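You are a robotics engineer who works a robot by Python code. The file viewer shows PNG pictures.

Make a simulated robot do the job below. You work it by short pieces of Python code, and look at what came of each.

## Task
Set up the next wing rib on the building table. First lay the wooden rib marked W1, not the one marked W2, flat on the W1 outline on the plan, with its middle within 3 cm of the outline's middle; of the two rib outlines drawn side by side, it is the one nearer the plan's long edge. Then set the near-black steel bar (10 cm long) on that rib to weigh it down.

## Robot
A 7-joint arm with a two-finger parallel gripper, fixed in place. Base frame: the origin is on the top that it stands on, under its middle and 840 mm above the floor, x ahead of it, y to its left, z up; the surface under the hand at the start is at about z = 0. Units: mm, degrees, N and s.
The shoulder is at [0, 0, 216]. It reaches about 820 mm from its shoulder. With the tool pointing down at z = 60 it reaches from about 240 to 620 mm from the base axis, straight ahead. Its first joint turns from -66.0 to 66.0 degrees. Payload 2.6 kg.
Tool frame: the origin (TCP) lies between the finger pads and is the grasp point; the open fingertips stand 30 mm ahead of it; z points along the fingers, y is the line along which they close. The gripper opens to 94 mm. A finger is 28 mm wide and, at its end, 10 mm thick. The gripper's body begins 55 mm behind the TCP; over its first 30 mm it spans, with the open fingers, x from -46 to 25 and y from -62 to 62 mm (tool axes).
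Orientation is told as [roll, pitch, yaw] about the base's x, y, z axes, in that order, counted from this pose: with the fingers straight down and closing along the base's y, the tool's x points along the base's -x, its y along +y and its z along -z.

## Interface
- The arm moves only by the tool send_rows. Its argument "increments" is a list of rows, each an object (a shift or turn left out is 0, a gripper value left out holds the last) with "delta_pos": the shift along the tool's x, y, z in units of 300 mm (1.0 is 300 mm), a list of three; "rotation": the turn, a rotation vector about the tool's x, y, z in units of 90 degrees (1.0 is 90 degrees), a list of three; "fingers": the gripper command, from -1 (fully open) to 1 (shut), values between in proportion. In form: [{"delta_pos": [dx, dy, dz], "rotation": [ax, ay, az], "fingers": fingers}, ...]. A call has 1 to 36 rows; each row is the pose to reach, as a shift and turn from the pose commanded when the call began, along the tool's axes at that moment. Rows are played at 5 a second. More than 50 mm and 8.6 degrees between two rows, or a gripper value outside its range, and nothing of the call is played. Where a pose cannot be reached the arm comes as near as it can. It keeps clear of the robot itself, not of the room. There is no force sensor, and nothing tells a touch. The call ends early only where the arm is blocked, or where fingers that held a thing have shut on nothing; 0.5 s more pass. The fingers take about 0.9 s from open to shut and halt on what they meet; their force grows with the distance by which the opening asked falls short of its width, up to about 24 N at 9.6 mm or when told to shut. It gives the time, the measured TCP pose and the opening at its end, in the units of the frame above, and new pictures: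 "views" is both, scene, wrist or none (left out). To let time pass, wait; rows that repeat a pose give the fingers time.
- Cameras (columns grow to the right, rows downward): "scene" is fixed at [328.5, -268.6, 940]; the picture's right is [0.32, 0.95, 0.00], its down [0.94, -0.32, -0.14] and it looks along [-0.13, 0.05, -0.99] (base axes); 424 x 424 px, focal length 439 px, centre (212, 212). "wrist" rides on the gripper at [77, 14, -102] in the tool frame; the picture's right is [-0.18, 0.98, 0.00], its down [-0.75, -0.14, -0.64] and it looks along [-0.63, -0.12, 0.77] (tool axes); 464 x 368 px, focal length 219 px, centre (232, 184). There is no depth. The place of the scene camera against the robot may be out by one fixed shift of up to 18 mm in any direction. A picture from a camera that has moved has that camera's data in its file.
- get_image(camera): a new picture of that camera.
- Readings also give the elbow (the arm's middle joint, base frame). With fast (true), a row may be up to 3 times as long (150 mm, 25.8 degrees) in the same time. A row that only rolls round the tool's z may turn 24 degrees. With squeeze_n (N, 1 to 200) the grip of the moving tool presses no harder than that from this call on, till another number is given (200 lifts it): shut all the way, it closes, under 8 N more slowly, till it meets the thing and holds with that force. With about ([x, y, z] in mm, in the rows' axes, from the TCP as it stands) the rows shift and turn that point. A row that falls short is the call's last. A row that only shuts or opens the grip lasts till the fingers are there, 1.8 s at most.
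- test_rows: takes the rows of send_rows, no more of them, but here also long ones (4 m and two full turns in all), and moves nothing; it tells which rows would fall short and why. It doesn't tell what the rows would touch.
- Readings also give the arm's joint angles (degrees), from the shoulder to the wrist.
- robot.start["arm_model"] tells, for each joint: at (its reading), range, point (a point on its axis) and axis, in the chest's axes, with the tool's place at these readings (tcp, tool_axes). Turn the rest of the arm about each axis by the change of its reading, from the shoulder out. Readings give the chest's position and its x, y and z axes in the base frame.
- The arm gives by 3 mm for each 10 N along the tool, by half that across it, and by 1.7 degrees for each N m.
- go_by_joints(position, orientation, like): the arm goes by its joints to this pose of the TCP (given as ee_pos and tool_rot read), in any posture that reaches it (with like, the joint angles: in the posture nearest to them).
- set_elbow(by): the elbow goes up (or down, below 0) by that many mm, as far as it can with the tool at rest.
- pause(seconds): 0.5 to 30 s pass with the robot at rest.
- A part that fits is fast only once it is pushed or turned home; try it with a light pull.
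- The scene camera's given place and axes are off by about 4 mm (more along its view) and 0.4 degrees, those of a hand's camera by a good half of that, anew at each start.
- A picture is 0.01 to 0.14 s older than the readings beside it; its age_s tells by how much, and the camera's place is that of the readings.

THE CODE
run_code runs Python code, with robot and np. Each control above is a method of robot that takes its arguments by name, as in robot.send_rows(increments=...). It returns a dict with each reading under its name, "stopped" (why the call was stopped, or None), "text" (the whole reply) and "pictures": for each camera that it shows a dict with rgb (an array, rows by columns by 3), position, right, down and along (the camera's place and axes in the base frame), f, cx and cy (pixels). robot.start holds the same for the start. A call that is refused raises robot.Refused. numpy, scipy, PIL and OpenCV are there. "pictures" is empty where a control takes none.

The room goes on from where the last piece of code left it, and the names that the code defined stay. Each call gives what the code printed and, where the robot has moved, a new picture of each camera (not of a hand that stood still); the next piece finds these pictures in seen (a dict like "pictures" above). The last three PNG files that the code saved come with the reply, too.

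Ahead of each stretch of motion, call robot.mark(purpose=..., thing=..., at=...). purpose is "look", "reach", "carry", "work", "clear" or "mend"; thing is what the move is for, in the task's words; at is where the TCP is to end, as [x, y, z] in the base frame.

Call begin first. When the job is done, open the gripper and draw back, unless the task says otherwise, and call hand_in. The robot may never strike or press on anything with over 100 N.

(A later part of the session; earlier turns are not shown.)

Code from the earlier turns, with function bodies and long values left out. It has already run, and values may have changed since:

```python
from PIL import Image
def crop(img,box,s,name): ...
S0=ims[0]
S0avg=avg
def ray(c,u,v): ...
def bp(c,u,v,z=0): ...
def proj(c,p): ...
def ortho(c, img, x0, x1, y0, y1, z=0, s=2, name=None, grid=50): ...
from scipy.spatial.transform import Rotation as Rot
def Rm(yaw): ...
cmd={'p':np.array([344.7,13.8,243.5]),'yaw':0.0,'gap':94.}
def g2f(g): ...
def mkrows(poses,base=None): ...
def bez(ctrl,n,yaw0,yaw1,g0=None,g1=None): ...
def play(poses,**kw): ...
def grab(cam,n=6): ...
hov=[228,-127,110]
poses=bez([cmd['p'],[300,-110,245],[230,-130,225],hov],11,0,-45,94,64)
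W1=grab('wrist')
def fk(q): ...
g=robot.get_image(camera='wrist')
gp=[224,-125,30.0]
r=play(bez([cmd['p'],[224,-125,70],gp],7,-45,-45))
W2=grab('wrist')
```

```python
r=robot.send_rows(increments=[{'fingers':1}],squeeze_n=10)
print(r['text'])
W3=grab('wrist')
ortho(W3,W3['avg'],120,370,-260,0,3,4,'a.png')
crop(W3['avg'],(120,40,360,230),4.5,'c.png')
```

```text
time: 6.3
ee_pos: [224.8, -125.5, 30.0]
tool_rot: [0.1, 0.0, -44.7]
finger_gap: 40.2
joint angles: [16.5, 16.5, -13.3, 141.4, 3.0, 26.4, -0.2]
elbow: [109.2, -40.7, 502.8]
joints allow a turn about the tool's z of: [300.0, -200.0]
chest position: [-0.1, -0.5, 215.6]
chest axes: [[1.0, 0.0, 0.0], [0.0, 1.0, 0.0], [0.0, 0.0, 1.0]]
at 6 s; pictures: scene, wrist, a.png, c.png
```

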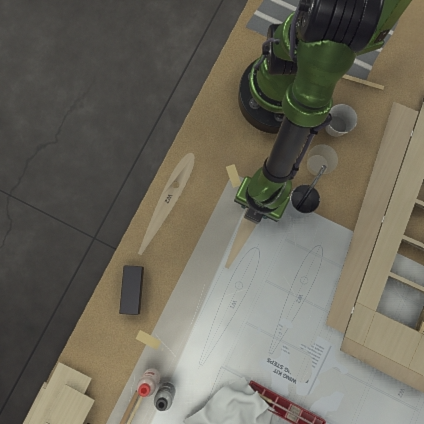

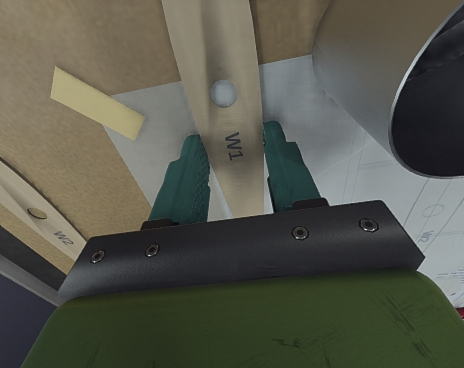

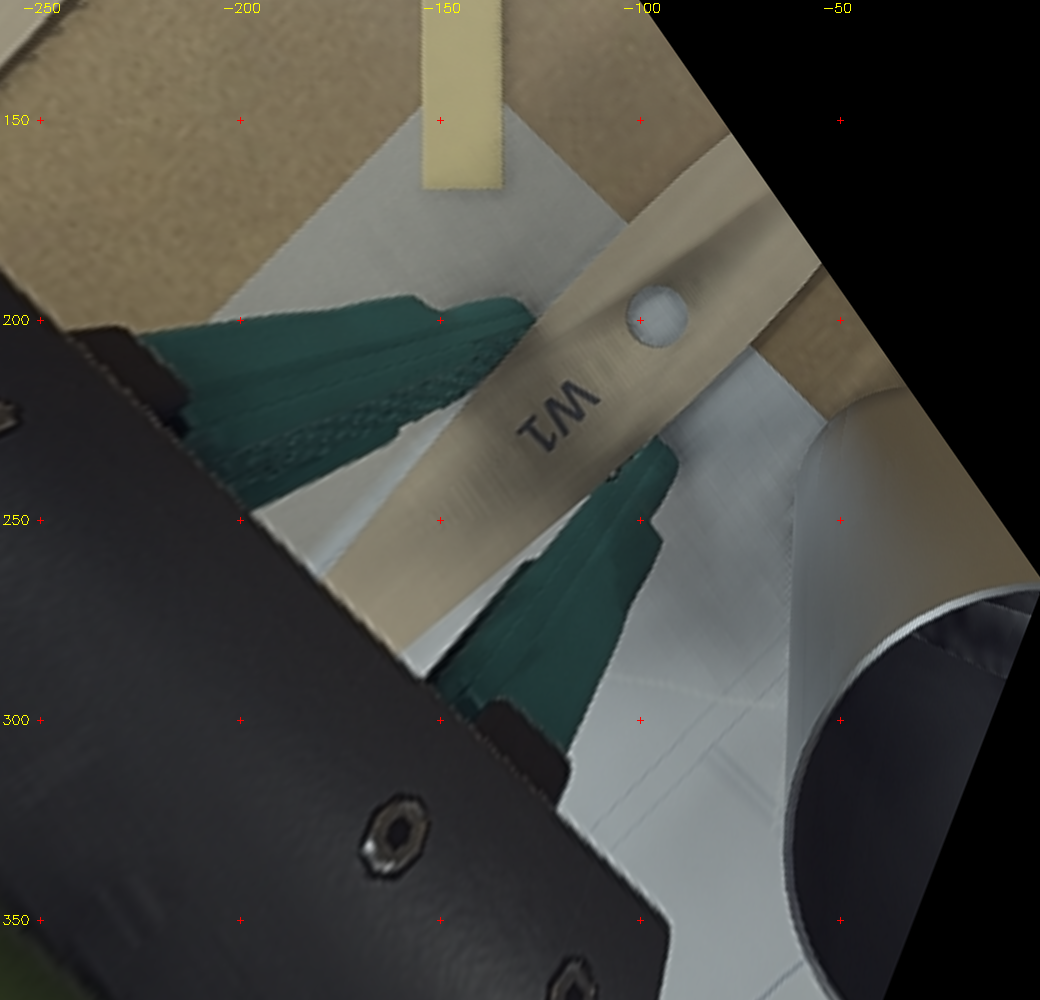

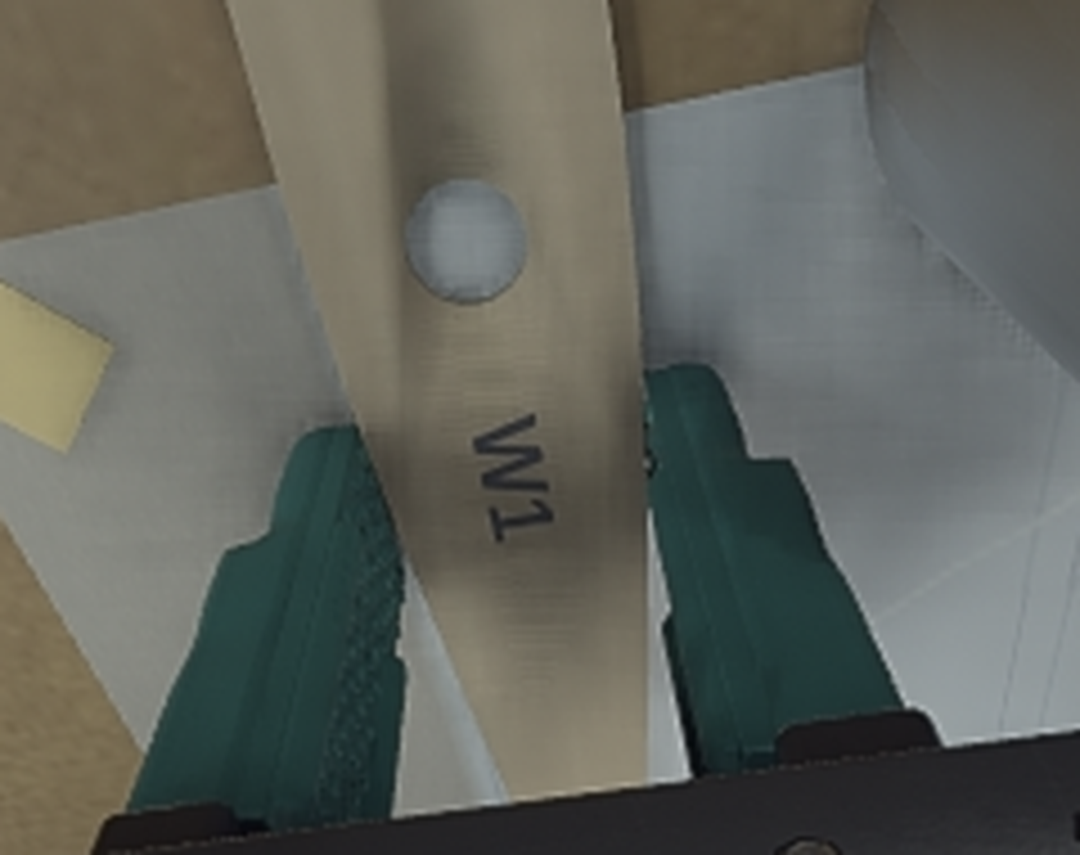

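```python
tp=np.array([395,-241.5,30.3])
robot.mark(purpose='carry',thing='wooden rib marked W1',at=tp.tolist())
r=play(bez([cmd['p'],[224,-125,100],[260,-150,100],[395,-241.5,100],[395,-241.5,48]],15,-45,-45.1))
print(fk(r['joint angles']))
W4=grab('wrist'); S4=grab('scene')
ortho(W4,W4['avg'],280,530,-370,-110,0,4,'a.png')
ortho(W4,W4['avg'],280,530,-370,-110,21,4,'b.png')
ortho(S4,S4['avg'],280,530,-380,-120,21,4,'c.png');
```

```text
time: 9.7
ee_pos: [396.0, -242.2, 48.5]
tool_rot: [0.0, 0.1, -45.2]
finger_gap: 40.2
joint angles: [21.7, 39.9, -13.4, 93.7, -3.3, 55.8, -9.5]
elbow: [199.6, -89.0, 439.5]
joints allow a turn about the tool's z of: [270.0, -190.0]
chest position: [-0.1, -0.5, 215.6]
chest axes: [[1.0, 0.0, 0.0], [0.0, 1.0, 0.0], [0.0, 0.0, 1.0]]
stopped None
[ 395.05373755 -242.38543782   47.86192613]
at 10 s; pictures: scene, wrist, a.png, b.png, c.png
```

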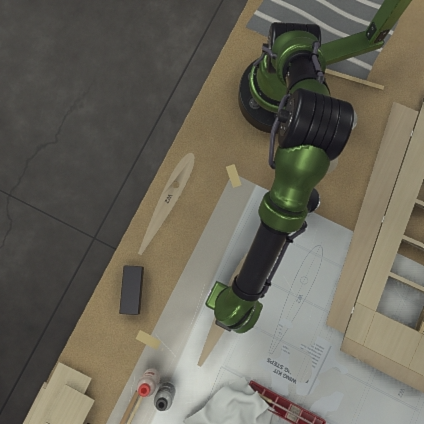

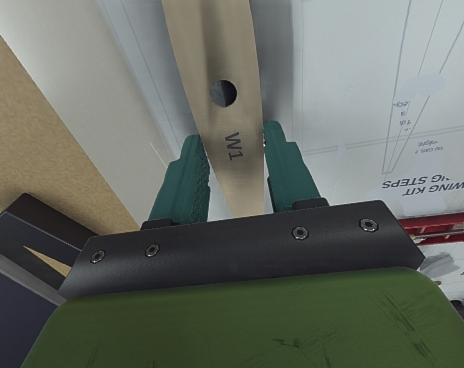

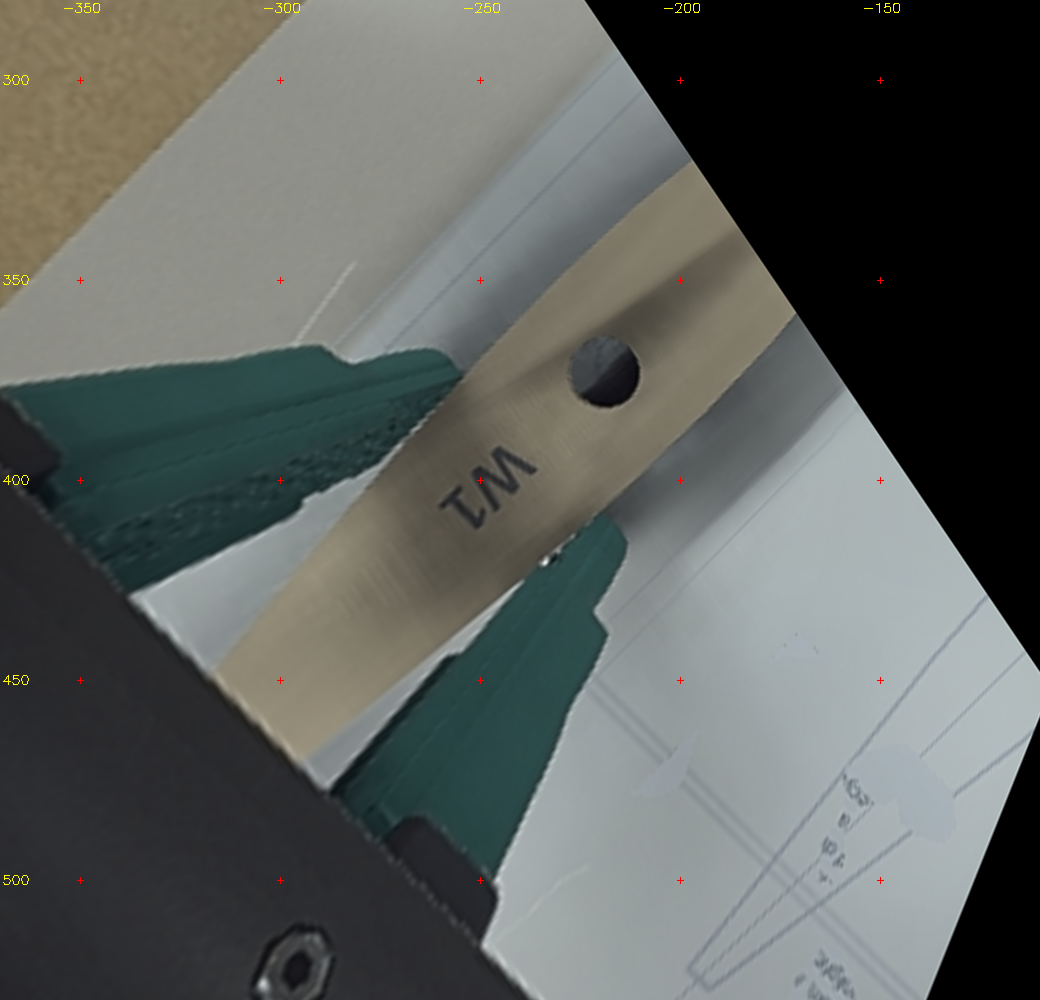

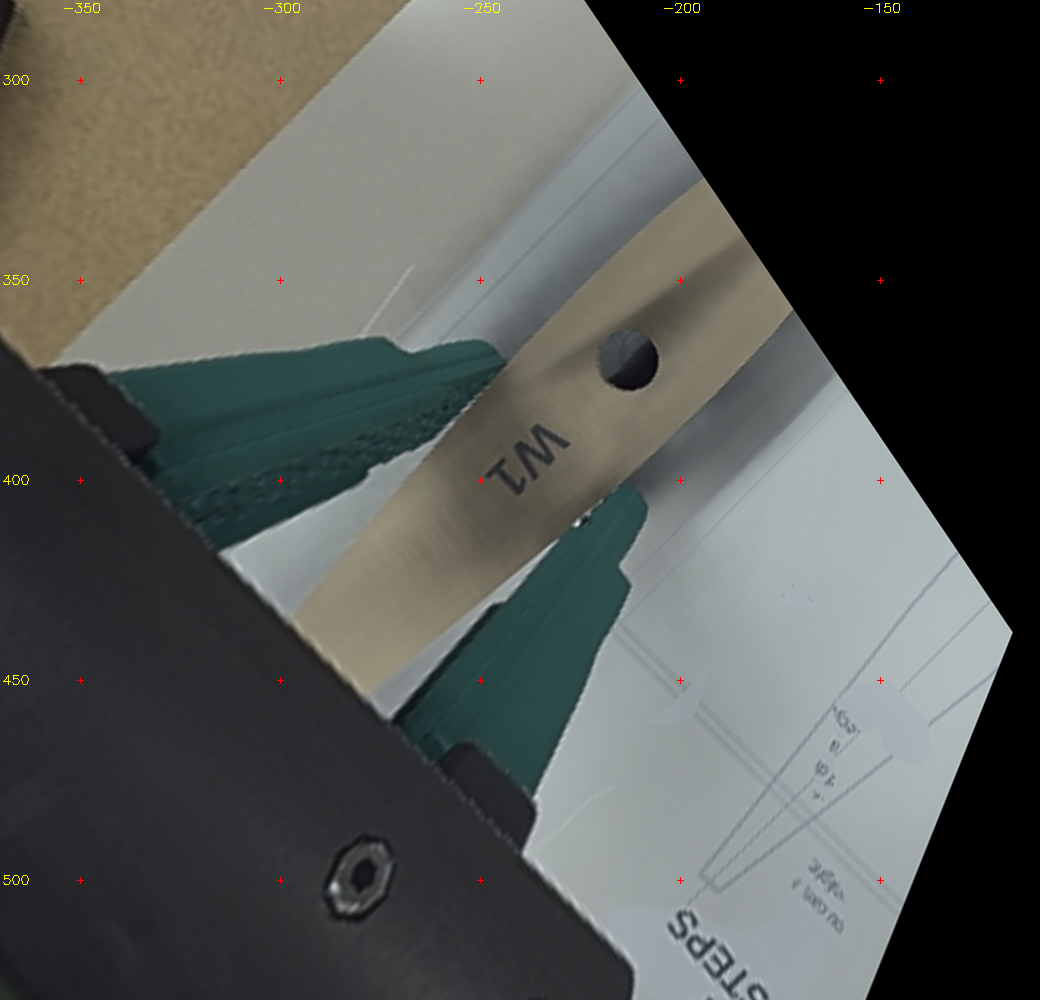

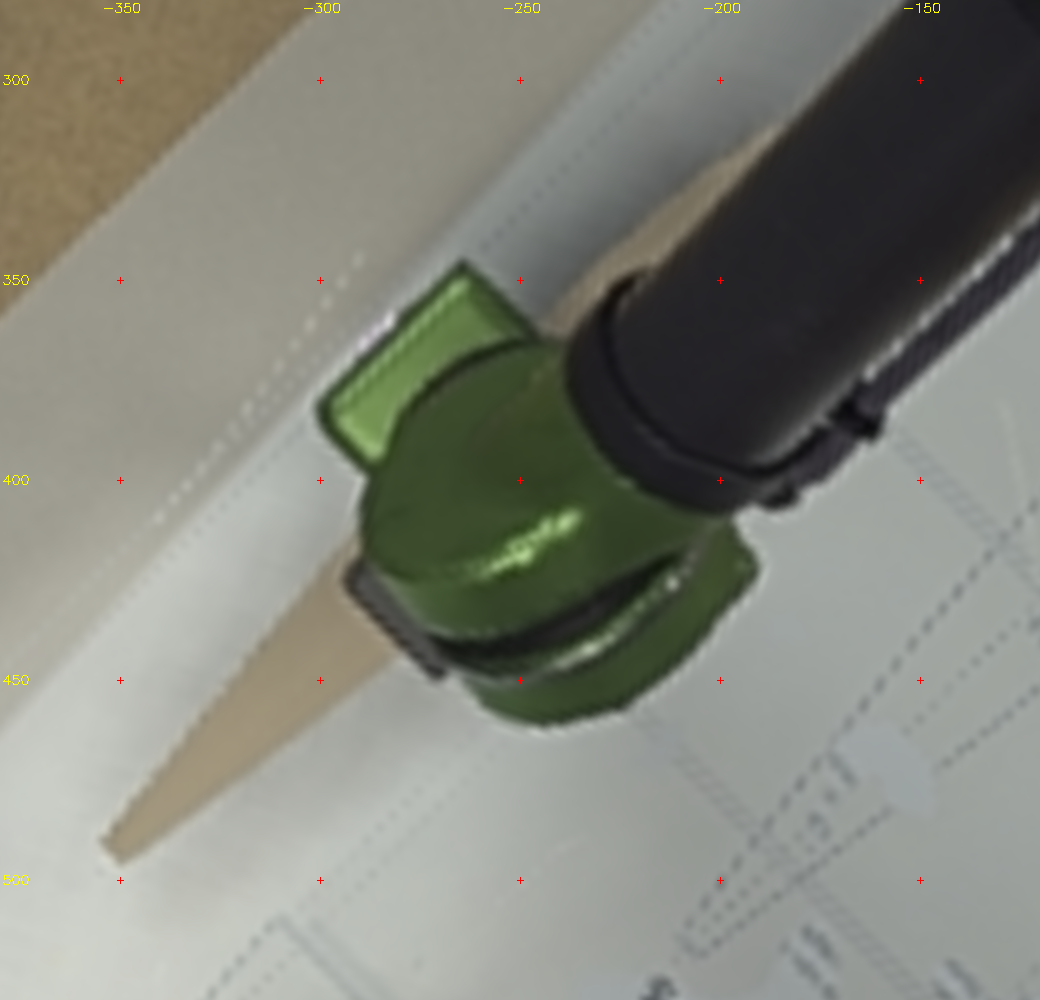

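```python
tp=[396.2,-240.7,30.3]
robot.mark(purpose='carry',thing='wooden rib marked W1',at=tp)
r=play(bez([cmd['p'],tp],4,-45.1,-44.6))
print(fk(r['joint angles']))
robot.mark(purpose='clear',thing='wooden rib marked W1',at=tp)
r=robot.send_rows(increments=[{'fingers':g2f(66)}]); print(r['finger_gap'])
W5=grab('wrist',2)
if r['finger_gap']>58:
    robot.mark(purpose='reach',thing='near-black steel bar',at=[305,-430,36])
    r=play(bez([cmd['p'],[396,-241,140],[320,-400,160],[305,-430,105]],12,-44.6,-21.5))
W6=grab('wrist'); S6=grab('scene')
print({a:b for a,b in W6.items() if a not in('rgb','avg')})
ortho(W5,W5['avg'],280,530,-370,-110,1,4,'a.png')
ortho(W6,W6['avg'],220,400,-520,-340,22,5,'b.png')
ortho(S6,S6['avg'],280,530,-380,-120,0,4,'c.png');
```

```text
time: 10.8
ee_pos: [396.5, -241.8, 30.4]
tool_rot: [-0.1, 0.1, -44.7]
finger_gap: 40.2
joint angles: [21.9, 41.9, -12.8, 94.0, -2.1, 53.1, -9.3]
elbow: [206.1, -92.8, 428.0]
joints allow a turn about the tool's z of: [270.0, -200.0]
chest position: [-0.1, -0.5, 215.6]
chest axes: [[1.0, 0.0, 0.0], [0.0, 1.0, 0.0], [0.0, 0.0, 1.0]]
stopped None
[ 395.70976904 -240.58917811   30.12563528]
66.0
time: 14.5
ee_pos: [304.5, -430.1, 105.2]
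tool_rot: [0.1, 0.1, -21.5]
finger_gap: 66.0
joint angles: [48.5, 44.9, -10.5, 71.7, -12.9, 75.6, -59.4]
elbow: [153.9, -181.0, 420.1]
joints allow a turn about the tool's z of: [310.0, -120.0]
chest position: [-0.1, -0.5, 215.6]
chest axes: [[1.0, 0.0, 0.0], [0.0, 1.0, 0.0], [0.0, 0.0, 1.0]]
stopped None
{'position': array([ 239.3, -387.8,  207.7]), 'right': array([0.5313, 0.8472, 0.002 ]), 'down': array([ 0.6488, -0.4083,  0.6421]), 'along': array([ 0.5449, -0.3399, -0.7666]), 'f': 219.3, 'cx': 232.0, 'cy': 184.0, 'age_s': 0.054}
at 14 s; pictures: scene, wrist, a.png, b.png, c.png
```

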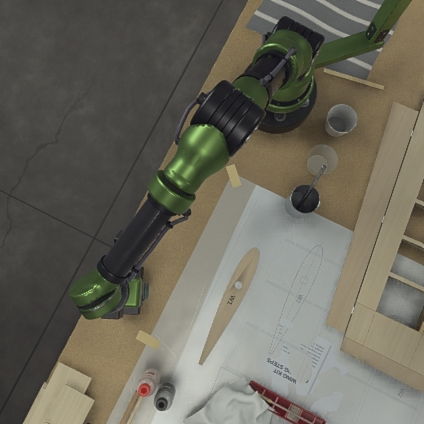

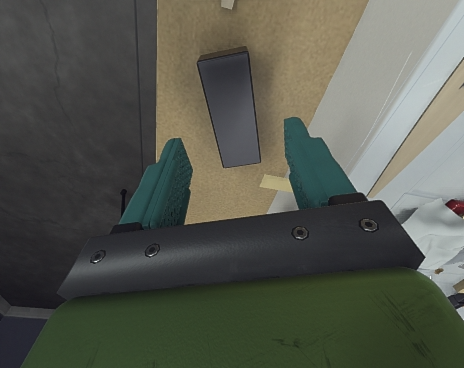

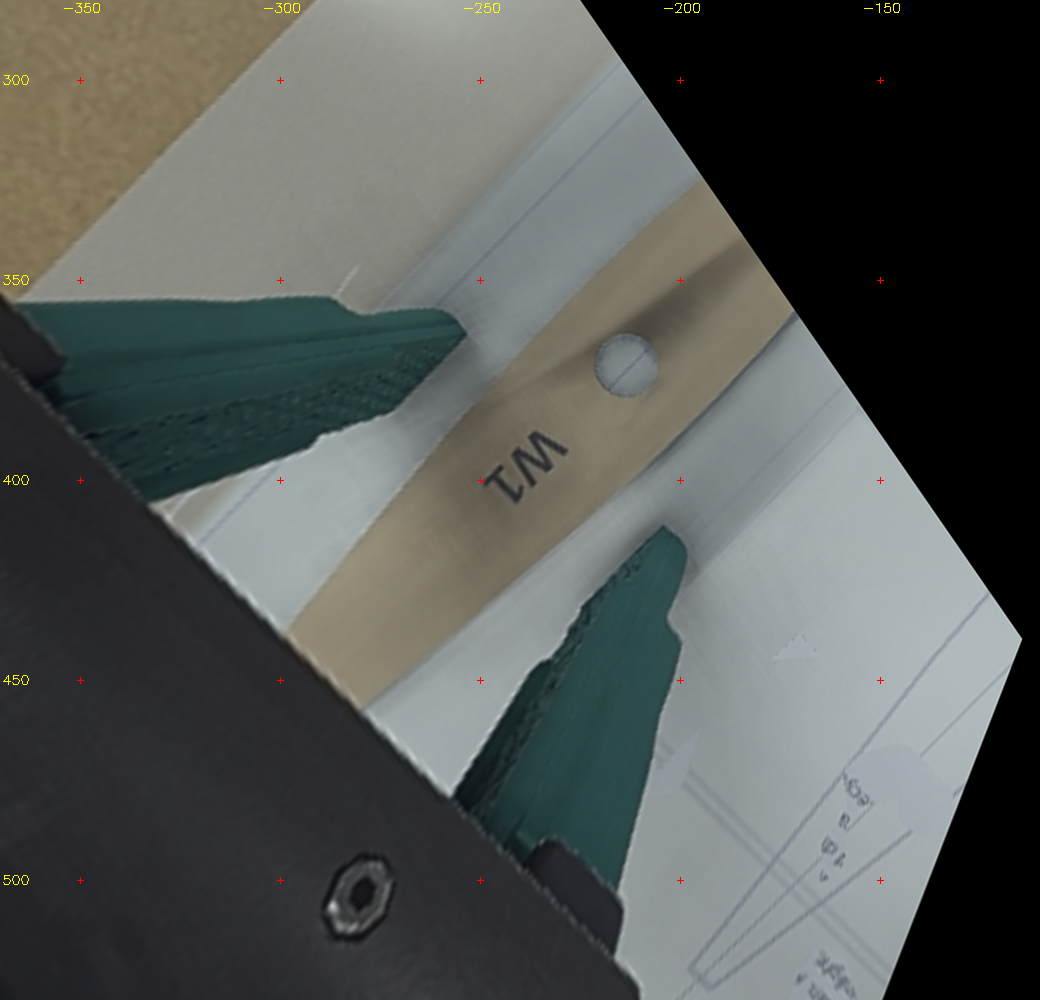

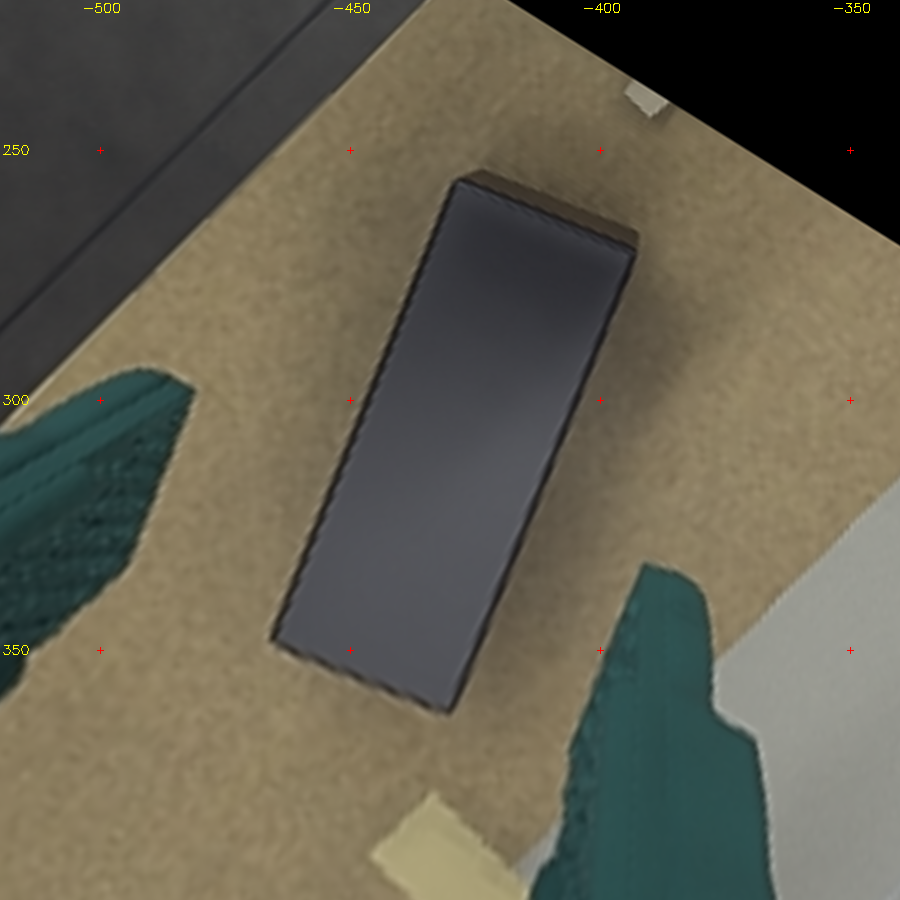

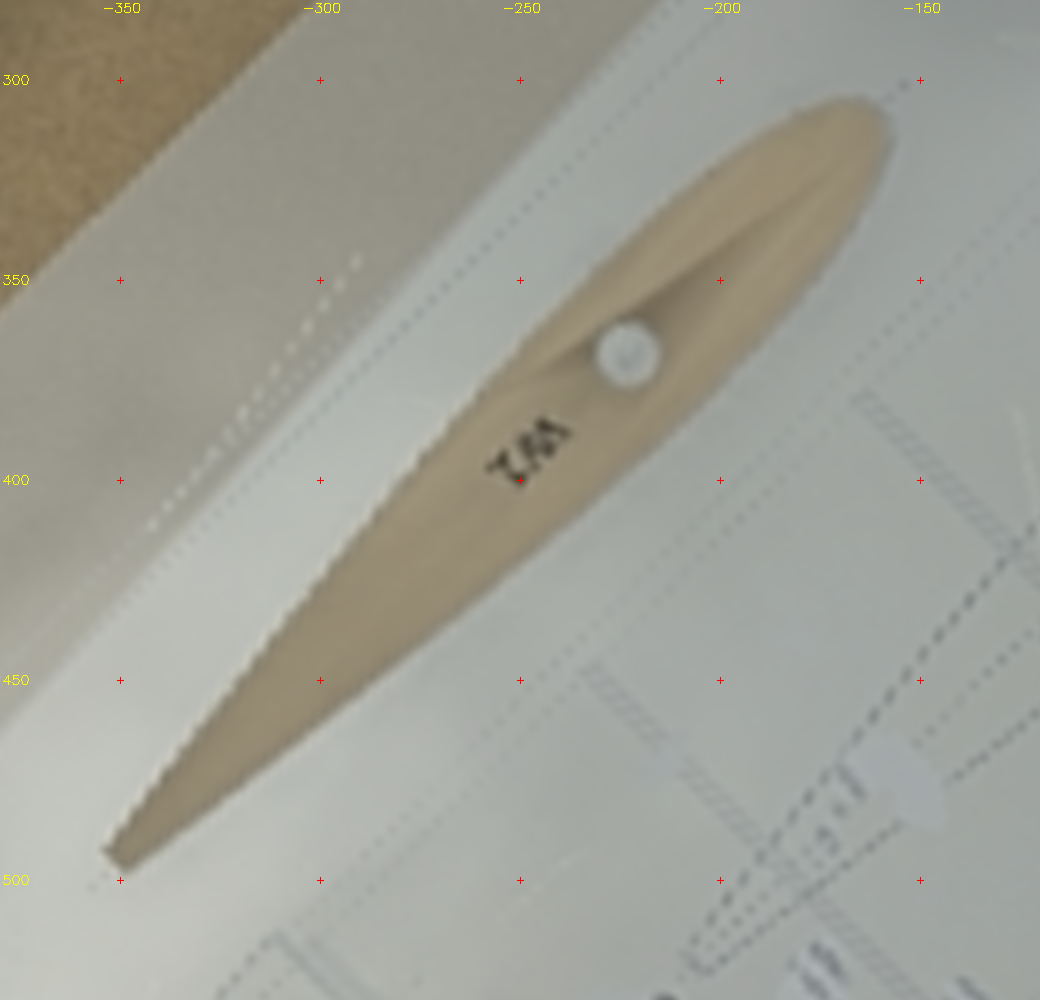

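```python
bpnt=[307.7,-431.3,35]
robot.mark(purpose='reach',thing='near-black steel bar',at=bpnt)
r=play(bez([cmd['p'],[307.7,-431.3,75],bpnt],6,-21.5,-21.8))
r=robot.send_rows(increments=[{'fingers':1}],squeeze_n=200); print(r['text']); print(fk(r['joint angles']))
W7=grab('wrist')
ortho(W7,W7['avg'],220,400,-520,-340,22,5,'b.png');
```

```text
time: 16.0
ee_pos: [307.7, -431.7, 35.3]
tool_rot: [0.1, 0.1, -21.5]
finger_gap: 66.0
joint angles: [48.9, 51.7, -9.4, 73.2, -8.9, 65.5, -56.1]
elbow: [170.8, -198.4, 387.5]
joints allow a turn about the tool's z of: [300.0, -130.0]
chest position: [-0.1, -0.5, 215.6]
chest axes: [[1.0, 0.0, 0.0], [0.0, 1.0, 0.0], [0.0, 0.0, 1.0]]
stopped None
time: 17.0
ee_pos: [307.4, -432.0, 35.3]
tool_rot: [0.0, 0.0, -21.8]
finger_gap: 39.7
joint angles: [48.8, 51.7, -9.5, 73.2, -8.8, 65.5, -55.8]
elbow: [170.8, -198.4, 387.5]
joints allow a turn about the tool's z of: [300.0, -130.0]
chest position: [-0.1, -0.5, 215.6]
chest axes: [[1.0, 0.0, 0.0], [0.0, 1.0, 0.0], [0.0, 0.0, 1.0]]
[ 308.3588889  -431.99059486   34.76636657]
at 17 s; pictures: scene, wrist, b.png
```

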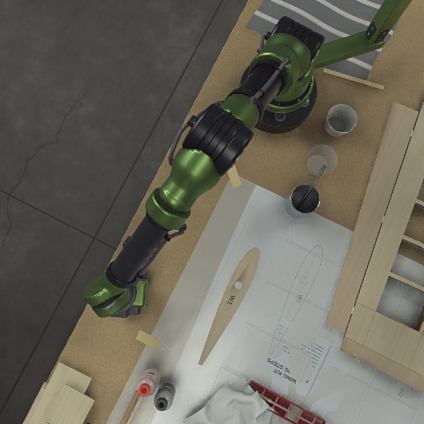

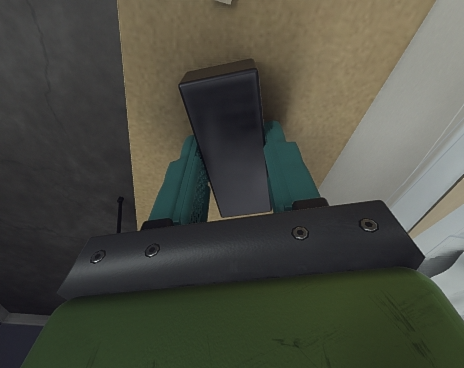

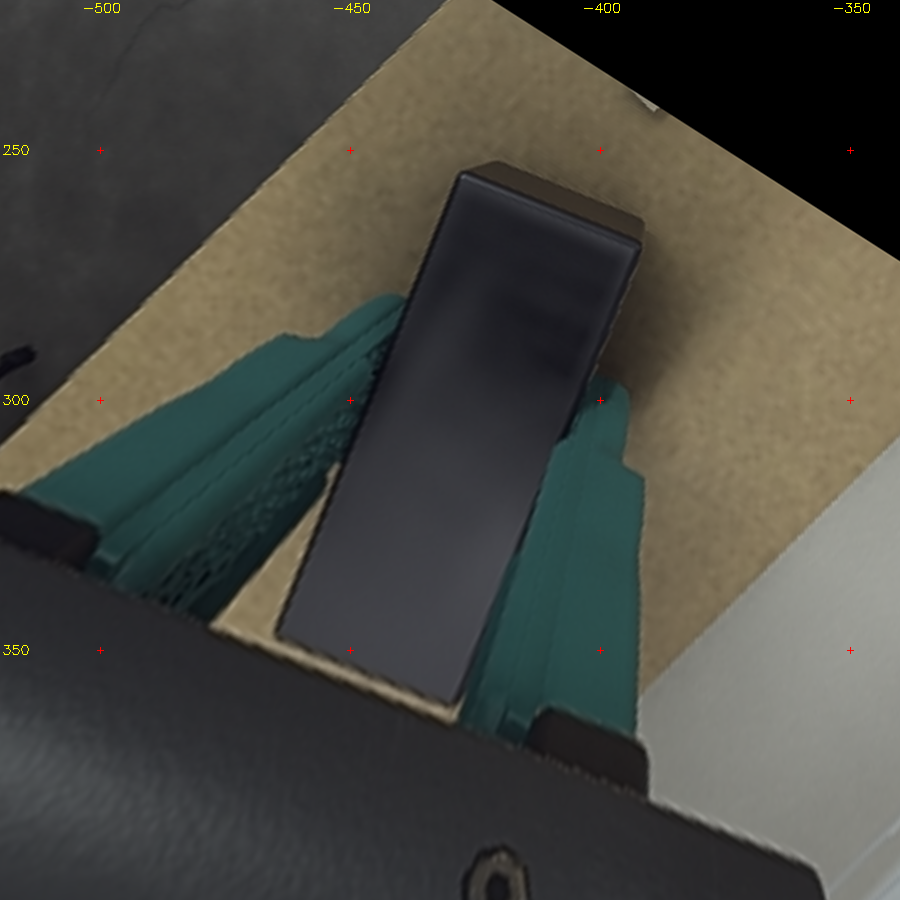

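```python
robot.mark(purpose='carry',thing='near-black steel bar',at=[397.5,-242,38])
r=play(bez([cmd['p'],[307.7,-431.3,110],[325,-395,110],[397.5,-242,110],[397.5,-242,56]],15,-21.8,-45))
print(fk(r['joint angles']))
W8=grab('wrist')
ortho(W8,W8['avg'],300,500,-340,-140,3,5,'a.png')
ortho(W8,W8['avg'],300,500,-340,-140,22+r['ee_pos'][2]-35.3,5,'b.png');
```

```text
time: 18.9
ee_pos: [353.7, -337.3, 102.3]
tool_rot: [0.1, -0.1, -34.2]
finger_gap: 0.0
joint angles: [34.8, 38.2, -13.0, 84.9, -9.1, 68.0, -34.7]
elbow: [172.8, -125.9, 443.4]
joints allow a turn about the tool's z of: [290.0, -150.0]
chest position: [-0.1, -0.5, 215.6]
chest axes: [[1.0, -0.0001, 0.0], [0.0001, 1.0, 0.0], [0.0, 0.0, 1.0]]
stopped in row 8: the held thing left the tool; the commanded pose is now the measured one
stopped stopped in row 8: the held thing left the tool; the commanded pose is now the measured one
[ 352.90128845 -337.08531239  101.331015  ]
at 19 s; pictures: scene, wrist, a.png, b.png
```

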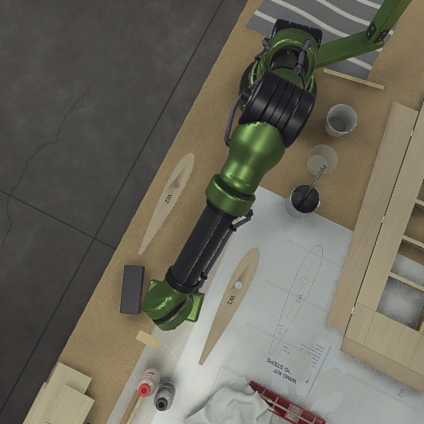

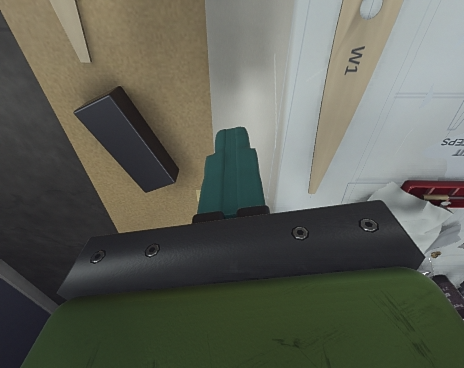

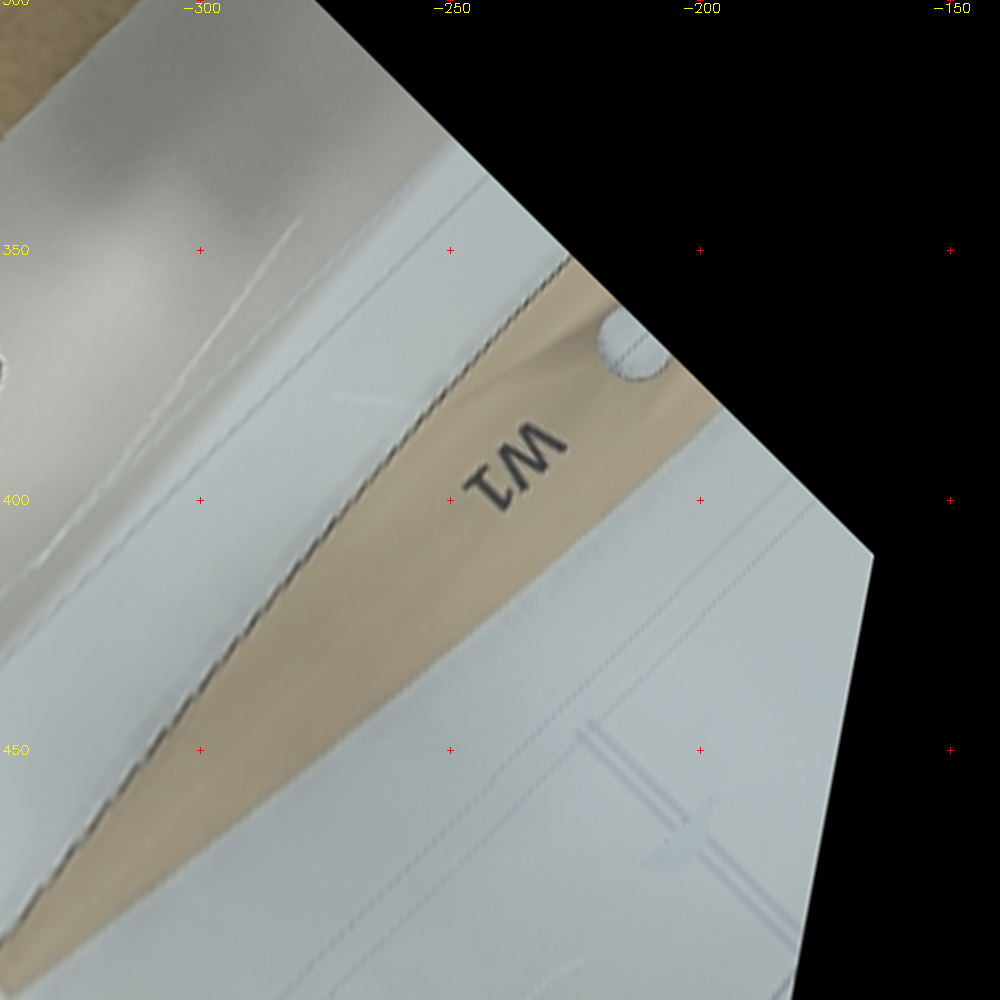

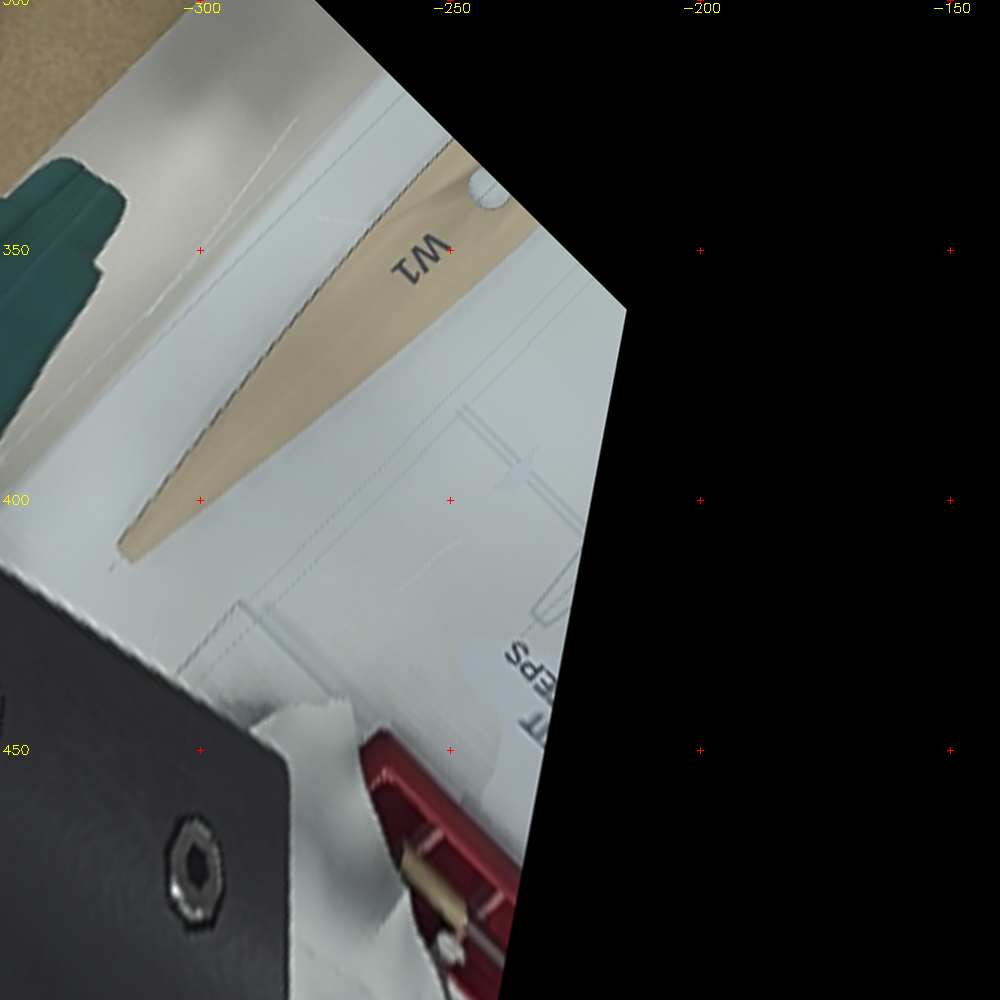

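```python
cmd['p']=(np.array(r['ee_pos'])+fk(r['joint angles'])+[0,0,.4])/2; cmd['yaw']=r['tool_rot'][2]; print(cmd)
S8=grab('scene')
crop(W7['avg'],(130,40,340,230),5,'a.png')
crop(W8['avg'],(60,70,280,230),5,'b.png')
o1=ortho(S0,S0avg,230,380,-490,-380,22,4.5); o2=ortho(S8,S8['avg'],230,380,-490,-380,22,4.5)
Image.fromarray(np.hstack([o1,o2])).save('c.png')
print({a:b for a,b in W8.items() if a not in('rgb','avg')})
```

```text
{'p': array([ 353.30064422, -337.19265619,  102.0155075 ]), 'yaw': -34.2, 'gap': 94.0}
{'position': array([ 296. , -281.1,  204.3]), 'right': array([7.045e-01, 7.097e-01, 2.000e-04]), 'down': array([ 0.5438, -0.5399,  0.6425]), 'along': array([ 0.4562, -0.4525, -0.7662]), 'f': 219.3, 'cx': 232.0, 'cy': 184.0, 'age_s': 0.042}
at 19 s; pictures: a.png, b.png, c.png
```

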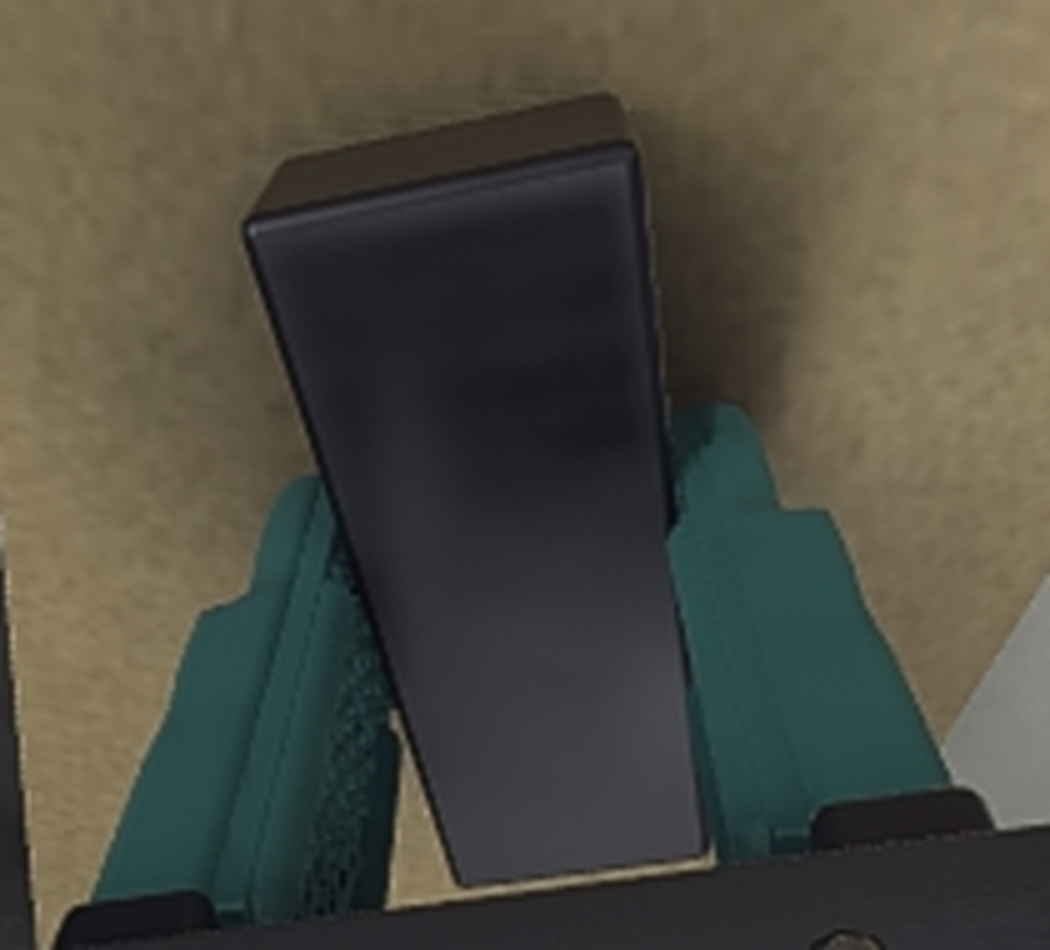

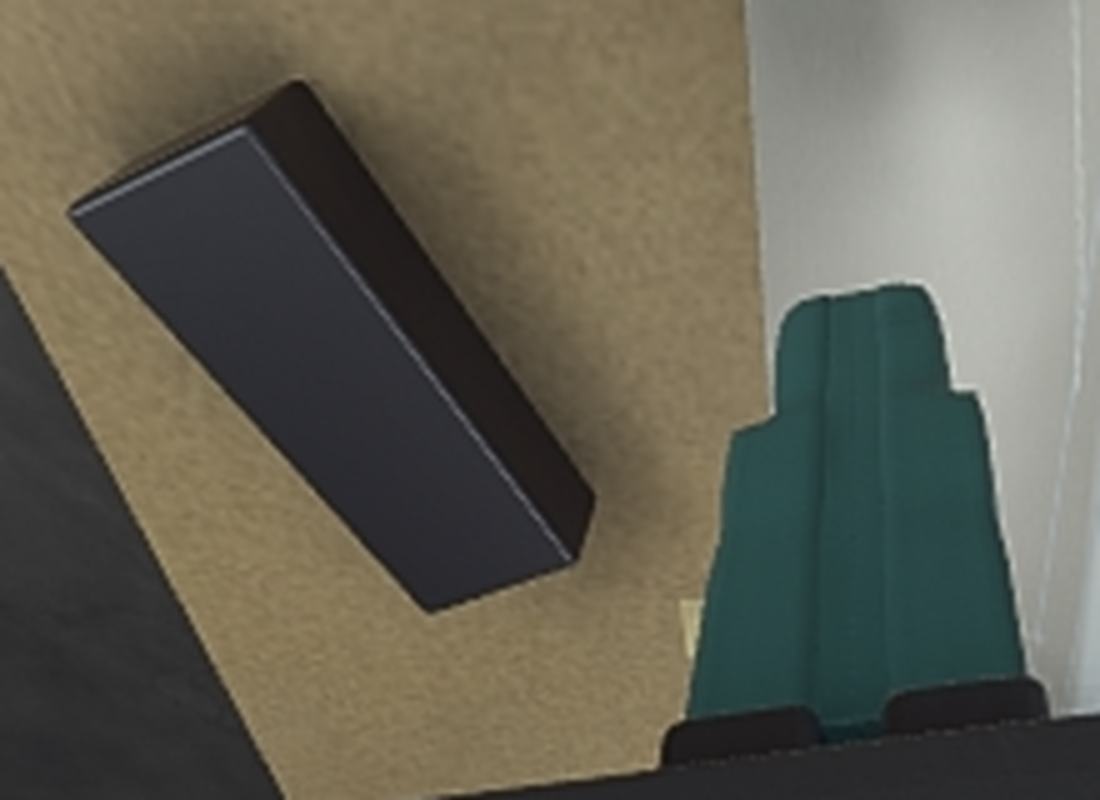

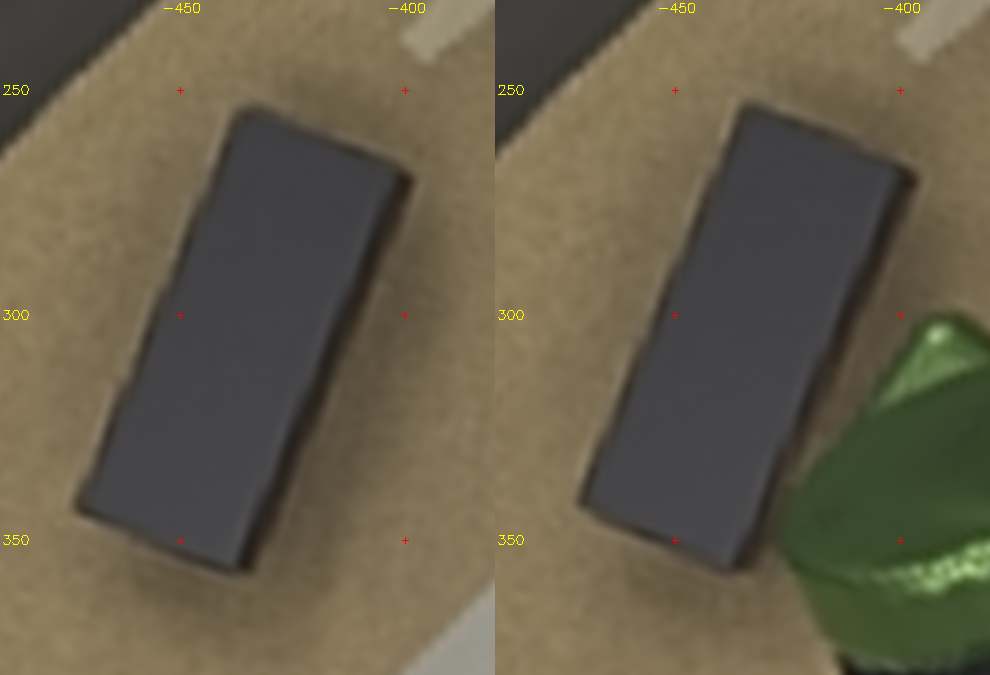

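```python
for top,bot in [((109,95.6),(120.4,86)),((175.4,182),(179.4,169.4))]:
    b=bp(W8,*bot,0); hs=np.arange(10,35,.5); print(b,hs[np.argmin([np.linalg.norm(bp(W8,*top,h)[:2]-b[:2]) for h in hs])])
bpnt=[306.8,-429.7,31.5]
robot.mark(purpose='mend',thing='near-black steel bar',at=bpnt)
poses=bez([cmd['p'],[315,-412,112],[306.8,-429.7,112],[306.8,-429.7,90],bpnt],12,cmd['yaw'],-21.7)
poses=[q+[68] for q in poses]
print(np.round(poses,1))
r=play(poses); print(fk(r['joint angles']))
if r['stopped'] is None:
    r=robot.send_rows(increments=[{'fingers':1}],squeeze_n=200); print(r['text']); print(fk(r['joint angles']))
W9=grab('wrist')
ortho(W9,W9['avg'],220,400,-520,-340,22,5,'b.png');
```

```text
[ 267.81555611 -392.10957155    0.        ] 24.5
[ 359.38906627 -429.27782434    0.        ] 23.0
[[ 352.  -339.7  102.3  -34.    68. ]
 [ 348.3 -347.   103.3  -33.4   68. ]
 [ 342.3 -358.7  104.8  -32.4   68. ]
 [ 334.6 -373.9  106.4  -31.1   68. ]
 [ 325.6 -391.8  107.5  -29.6   68. ]
 [ 316.  -410.8  105.5  -28.    68. ]
 [ 309.  -425.2   92.4  -26.3   68. ]
 [ 307.2 -428.9   72.9  -24.8   68. ]
 [ 306.9 -429.6   55.8  -23.5   68. ]
 [ 306.8 -429.7   42.6  -22.5   68. ]
 [ 306.8 -429.7   34.3  -21.9   68. ]
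 [ 306.8 -429.7   31.5  -21.7   68. ]]
time: 21.7
ee_pos: [306.3, -429.7, 31.5]
tool_rot: [0.3, -0.1, -21.5]
finger_gap: 67.9
joint angles: [49.1, 51.5, -9.2, 74.2, -8.4, 64.4, -56.0]
elbow: [166.4, -199.5, 385.9]
joints allow a turn about the tool's z of: [300.0, -130.0]
chest position: [-0.1, -0.5, 215.6]
chest axes: [[1.0, 0.0, 0.0], [0.0, 1.0, 0.0], [0.0, 0.0, 1.0]]
stopped None
[ 306.15127687 -430.57336164   31.71816307]
time: 23.1
ee_pos: [306.3, -429.3, 31.5]
tool_rot: [0.1, -0.1, -21.7]
finger_gap: 39.4
joint angles: [48.9, 51.4, -9.3, 74.5, -8.4, 64.1, -55.7]
elbow: [166.4, -193.7, 386.1]
joints allow a turn about the tool's z of: [300.0, -130.0]
chest position: [-0.1, -0.5, 215.6]
chest axes: [[1.0, 0.0, 0.0], [0.0, 1.0, 0.0], [0.0, 0.0, 1.0]]
[ 306.18414721 -429.71136985   31.30700502]
at 23 s; pictures: scene, wrist, b.png
```

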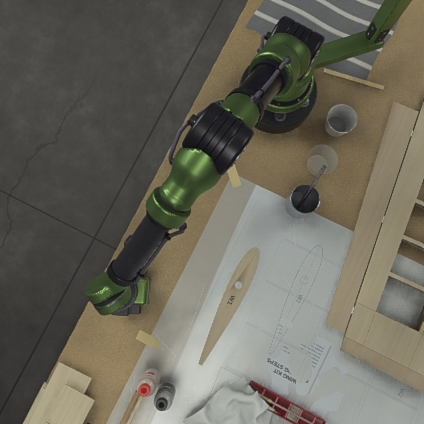

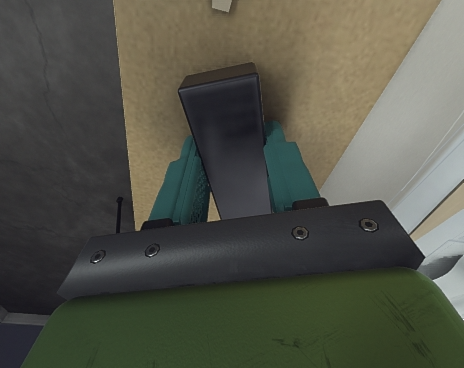

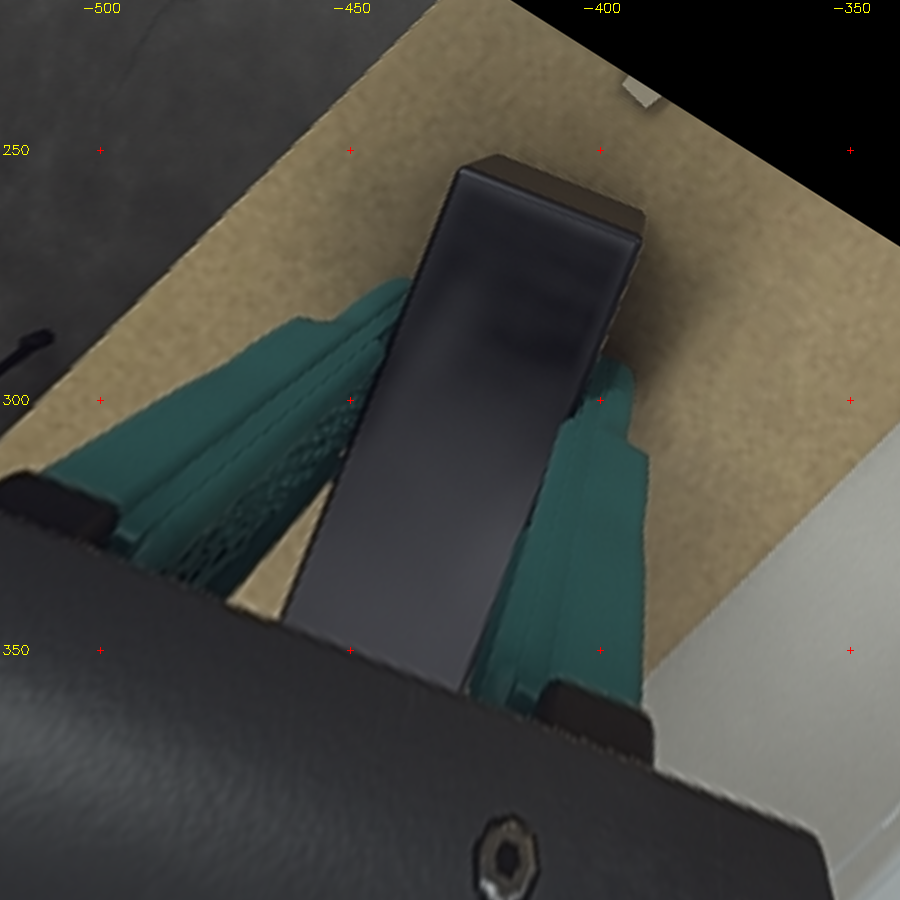

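```python
robot.mark(purpose='carry',thing='near-black steel bar',at=[306.8,-429.7,45.5])
poses=[q+[0] for q in bez([cmd['p'],[306.8,-429.7,45.5]],6,-21.7,-21.7)]
r=play(poses); print(fk(r['joint angles']))
W10=grab('wrist',2)
crop(W9['avg'],(130,30,340,230),4,'a.png')
crop(W10['avg'],(130,30,340,230),4,'b.png')
```

```text
time: 24.6
ee_pos: [307.2, -429.4, 46.6]
tool_rot: [0.1, -0.1, -21.6]
finger_gap: 39.4
joint angles: [48.9, 49.9, -9.5, 74.3, -9.2, 66.1, -56.4]
elbow: [164.8, -196.7, 395.5]
joints allow a turn about the tool's z of: [300.0, -130.0]
chest position: [-0.1, -0.5, 215.6]
chest axes: [[1.0, 0.0, -0.0001], [0.0, 1.0, 0.0001], [0.0001, -0.0001, 1.0]]
stopped None
[ 305.43694109 -430.37576612   46.11538069]
at 25 s; pictures: scene, wrist, a.png, b.png
```

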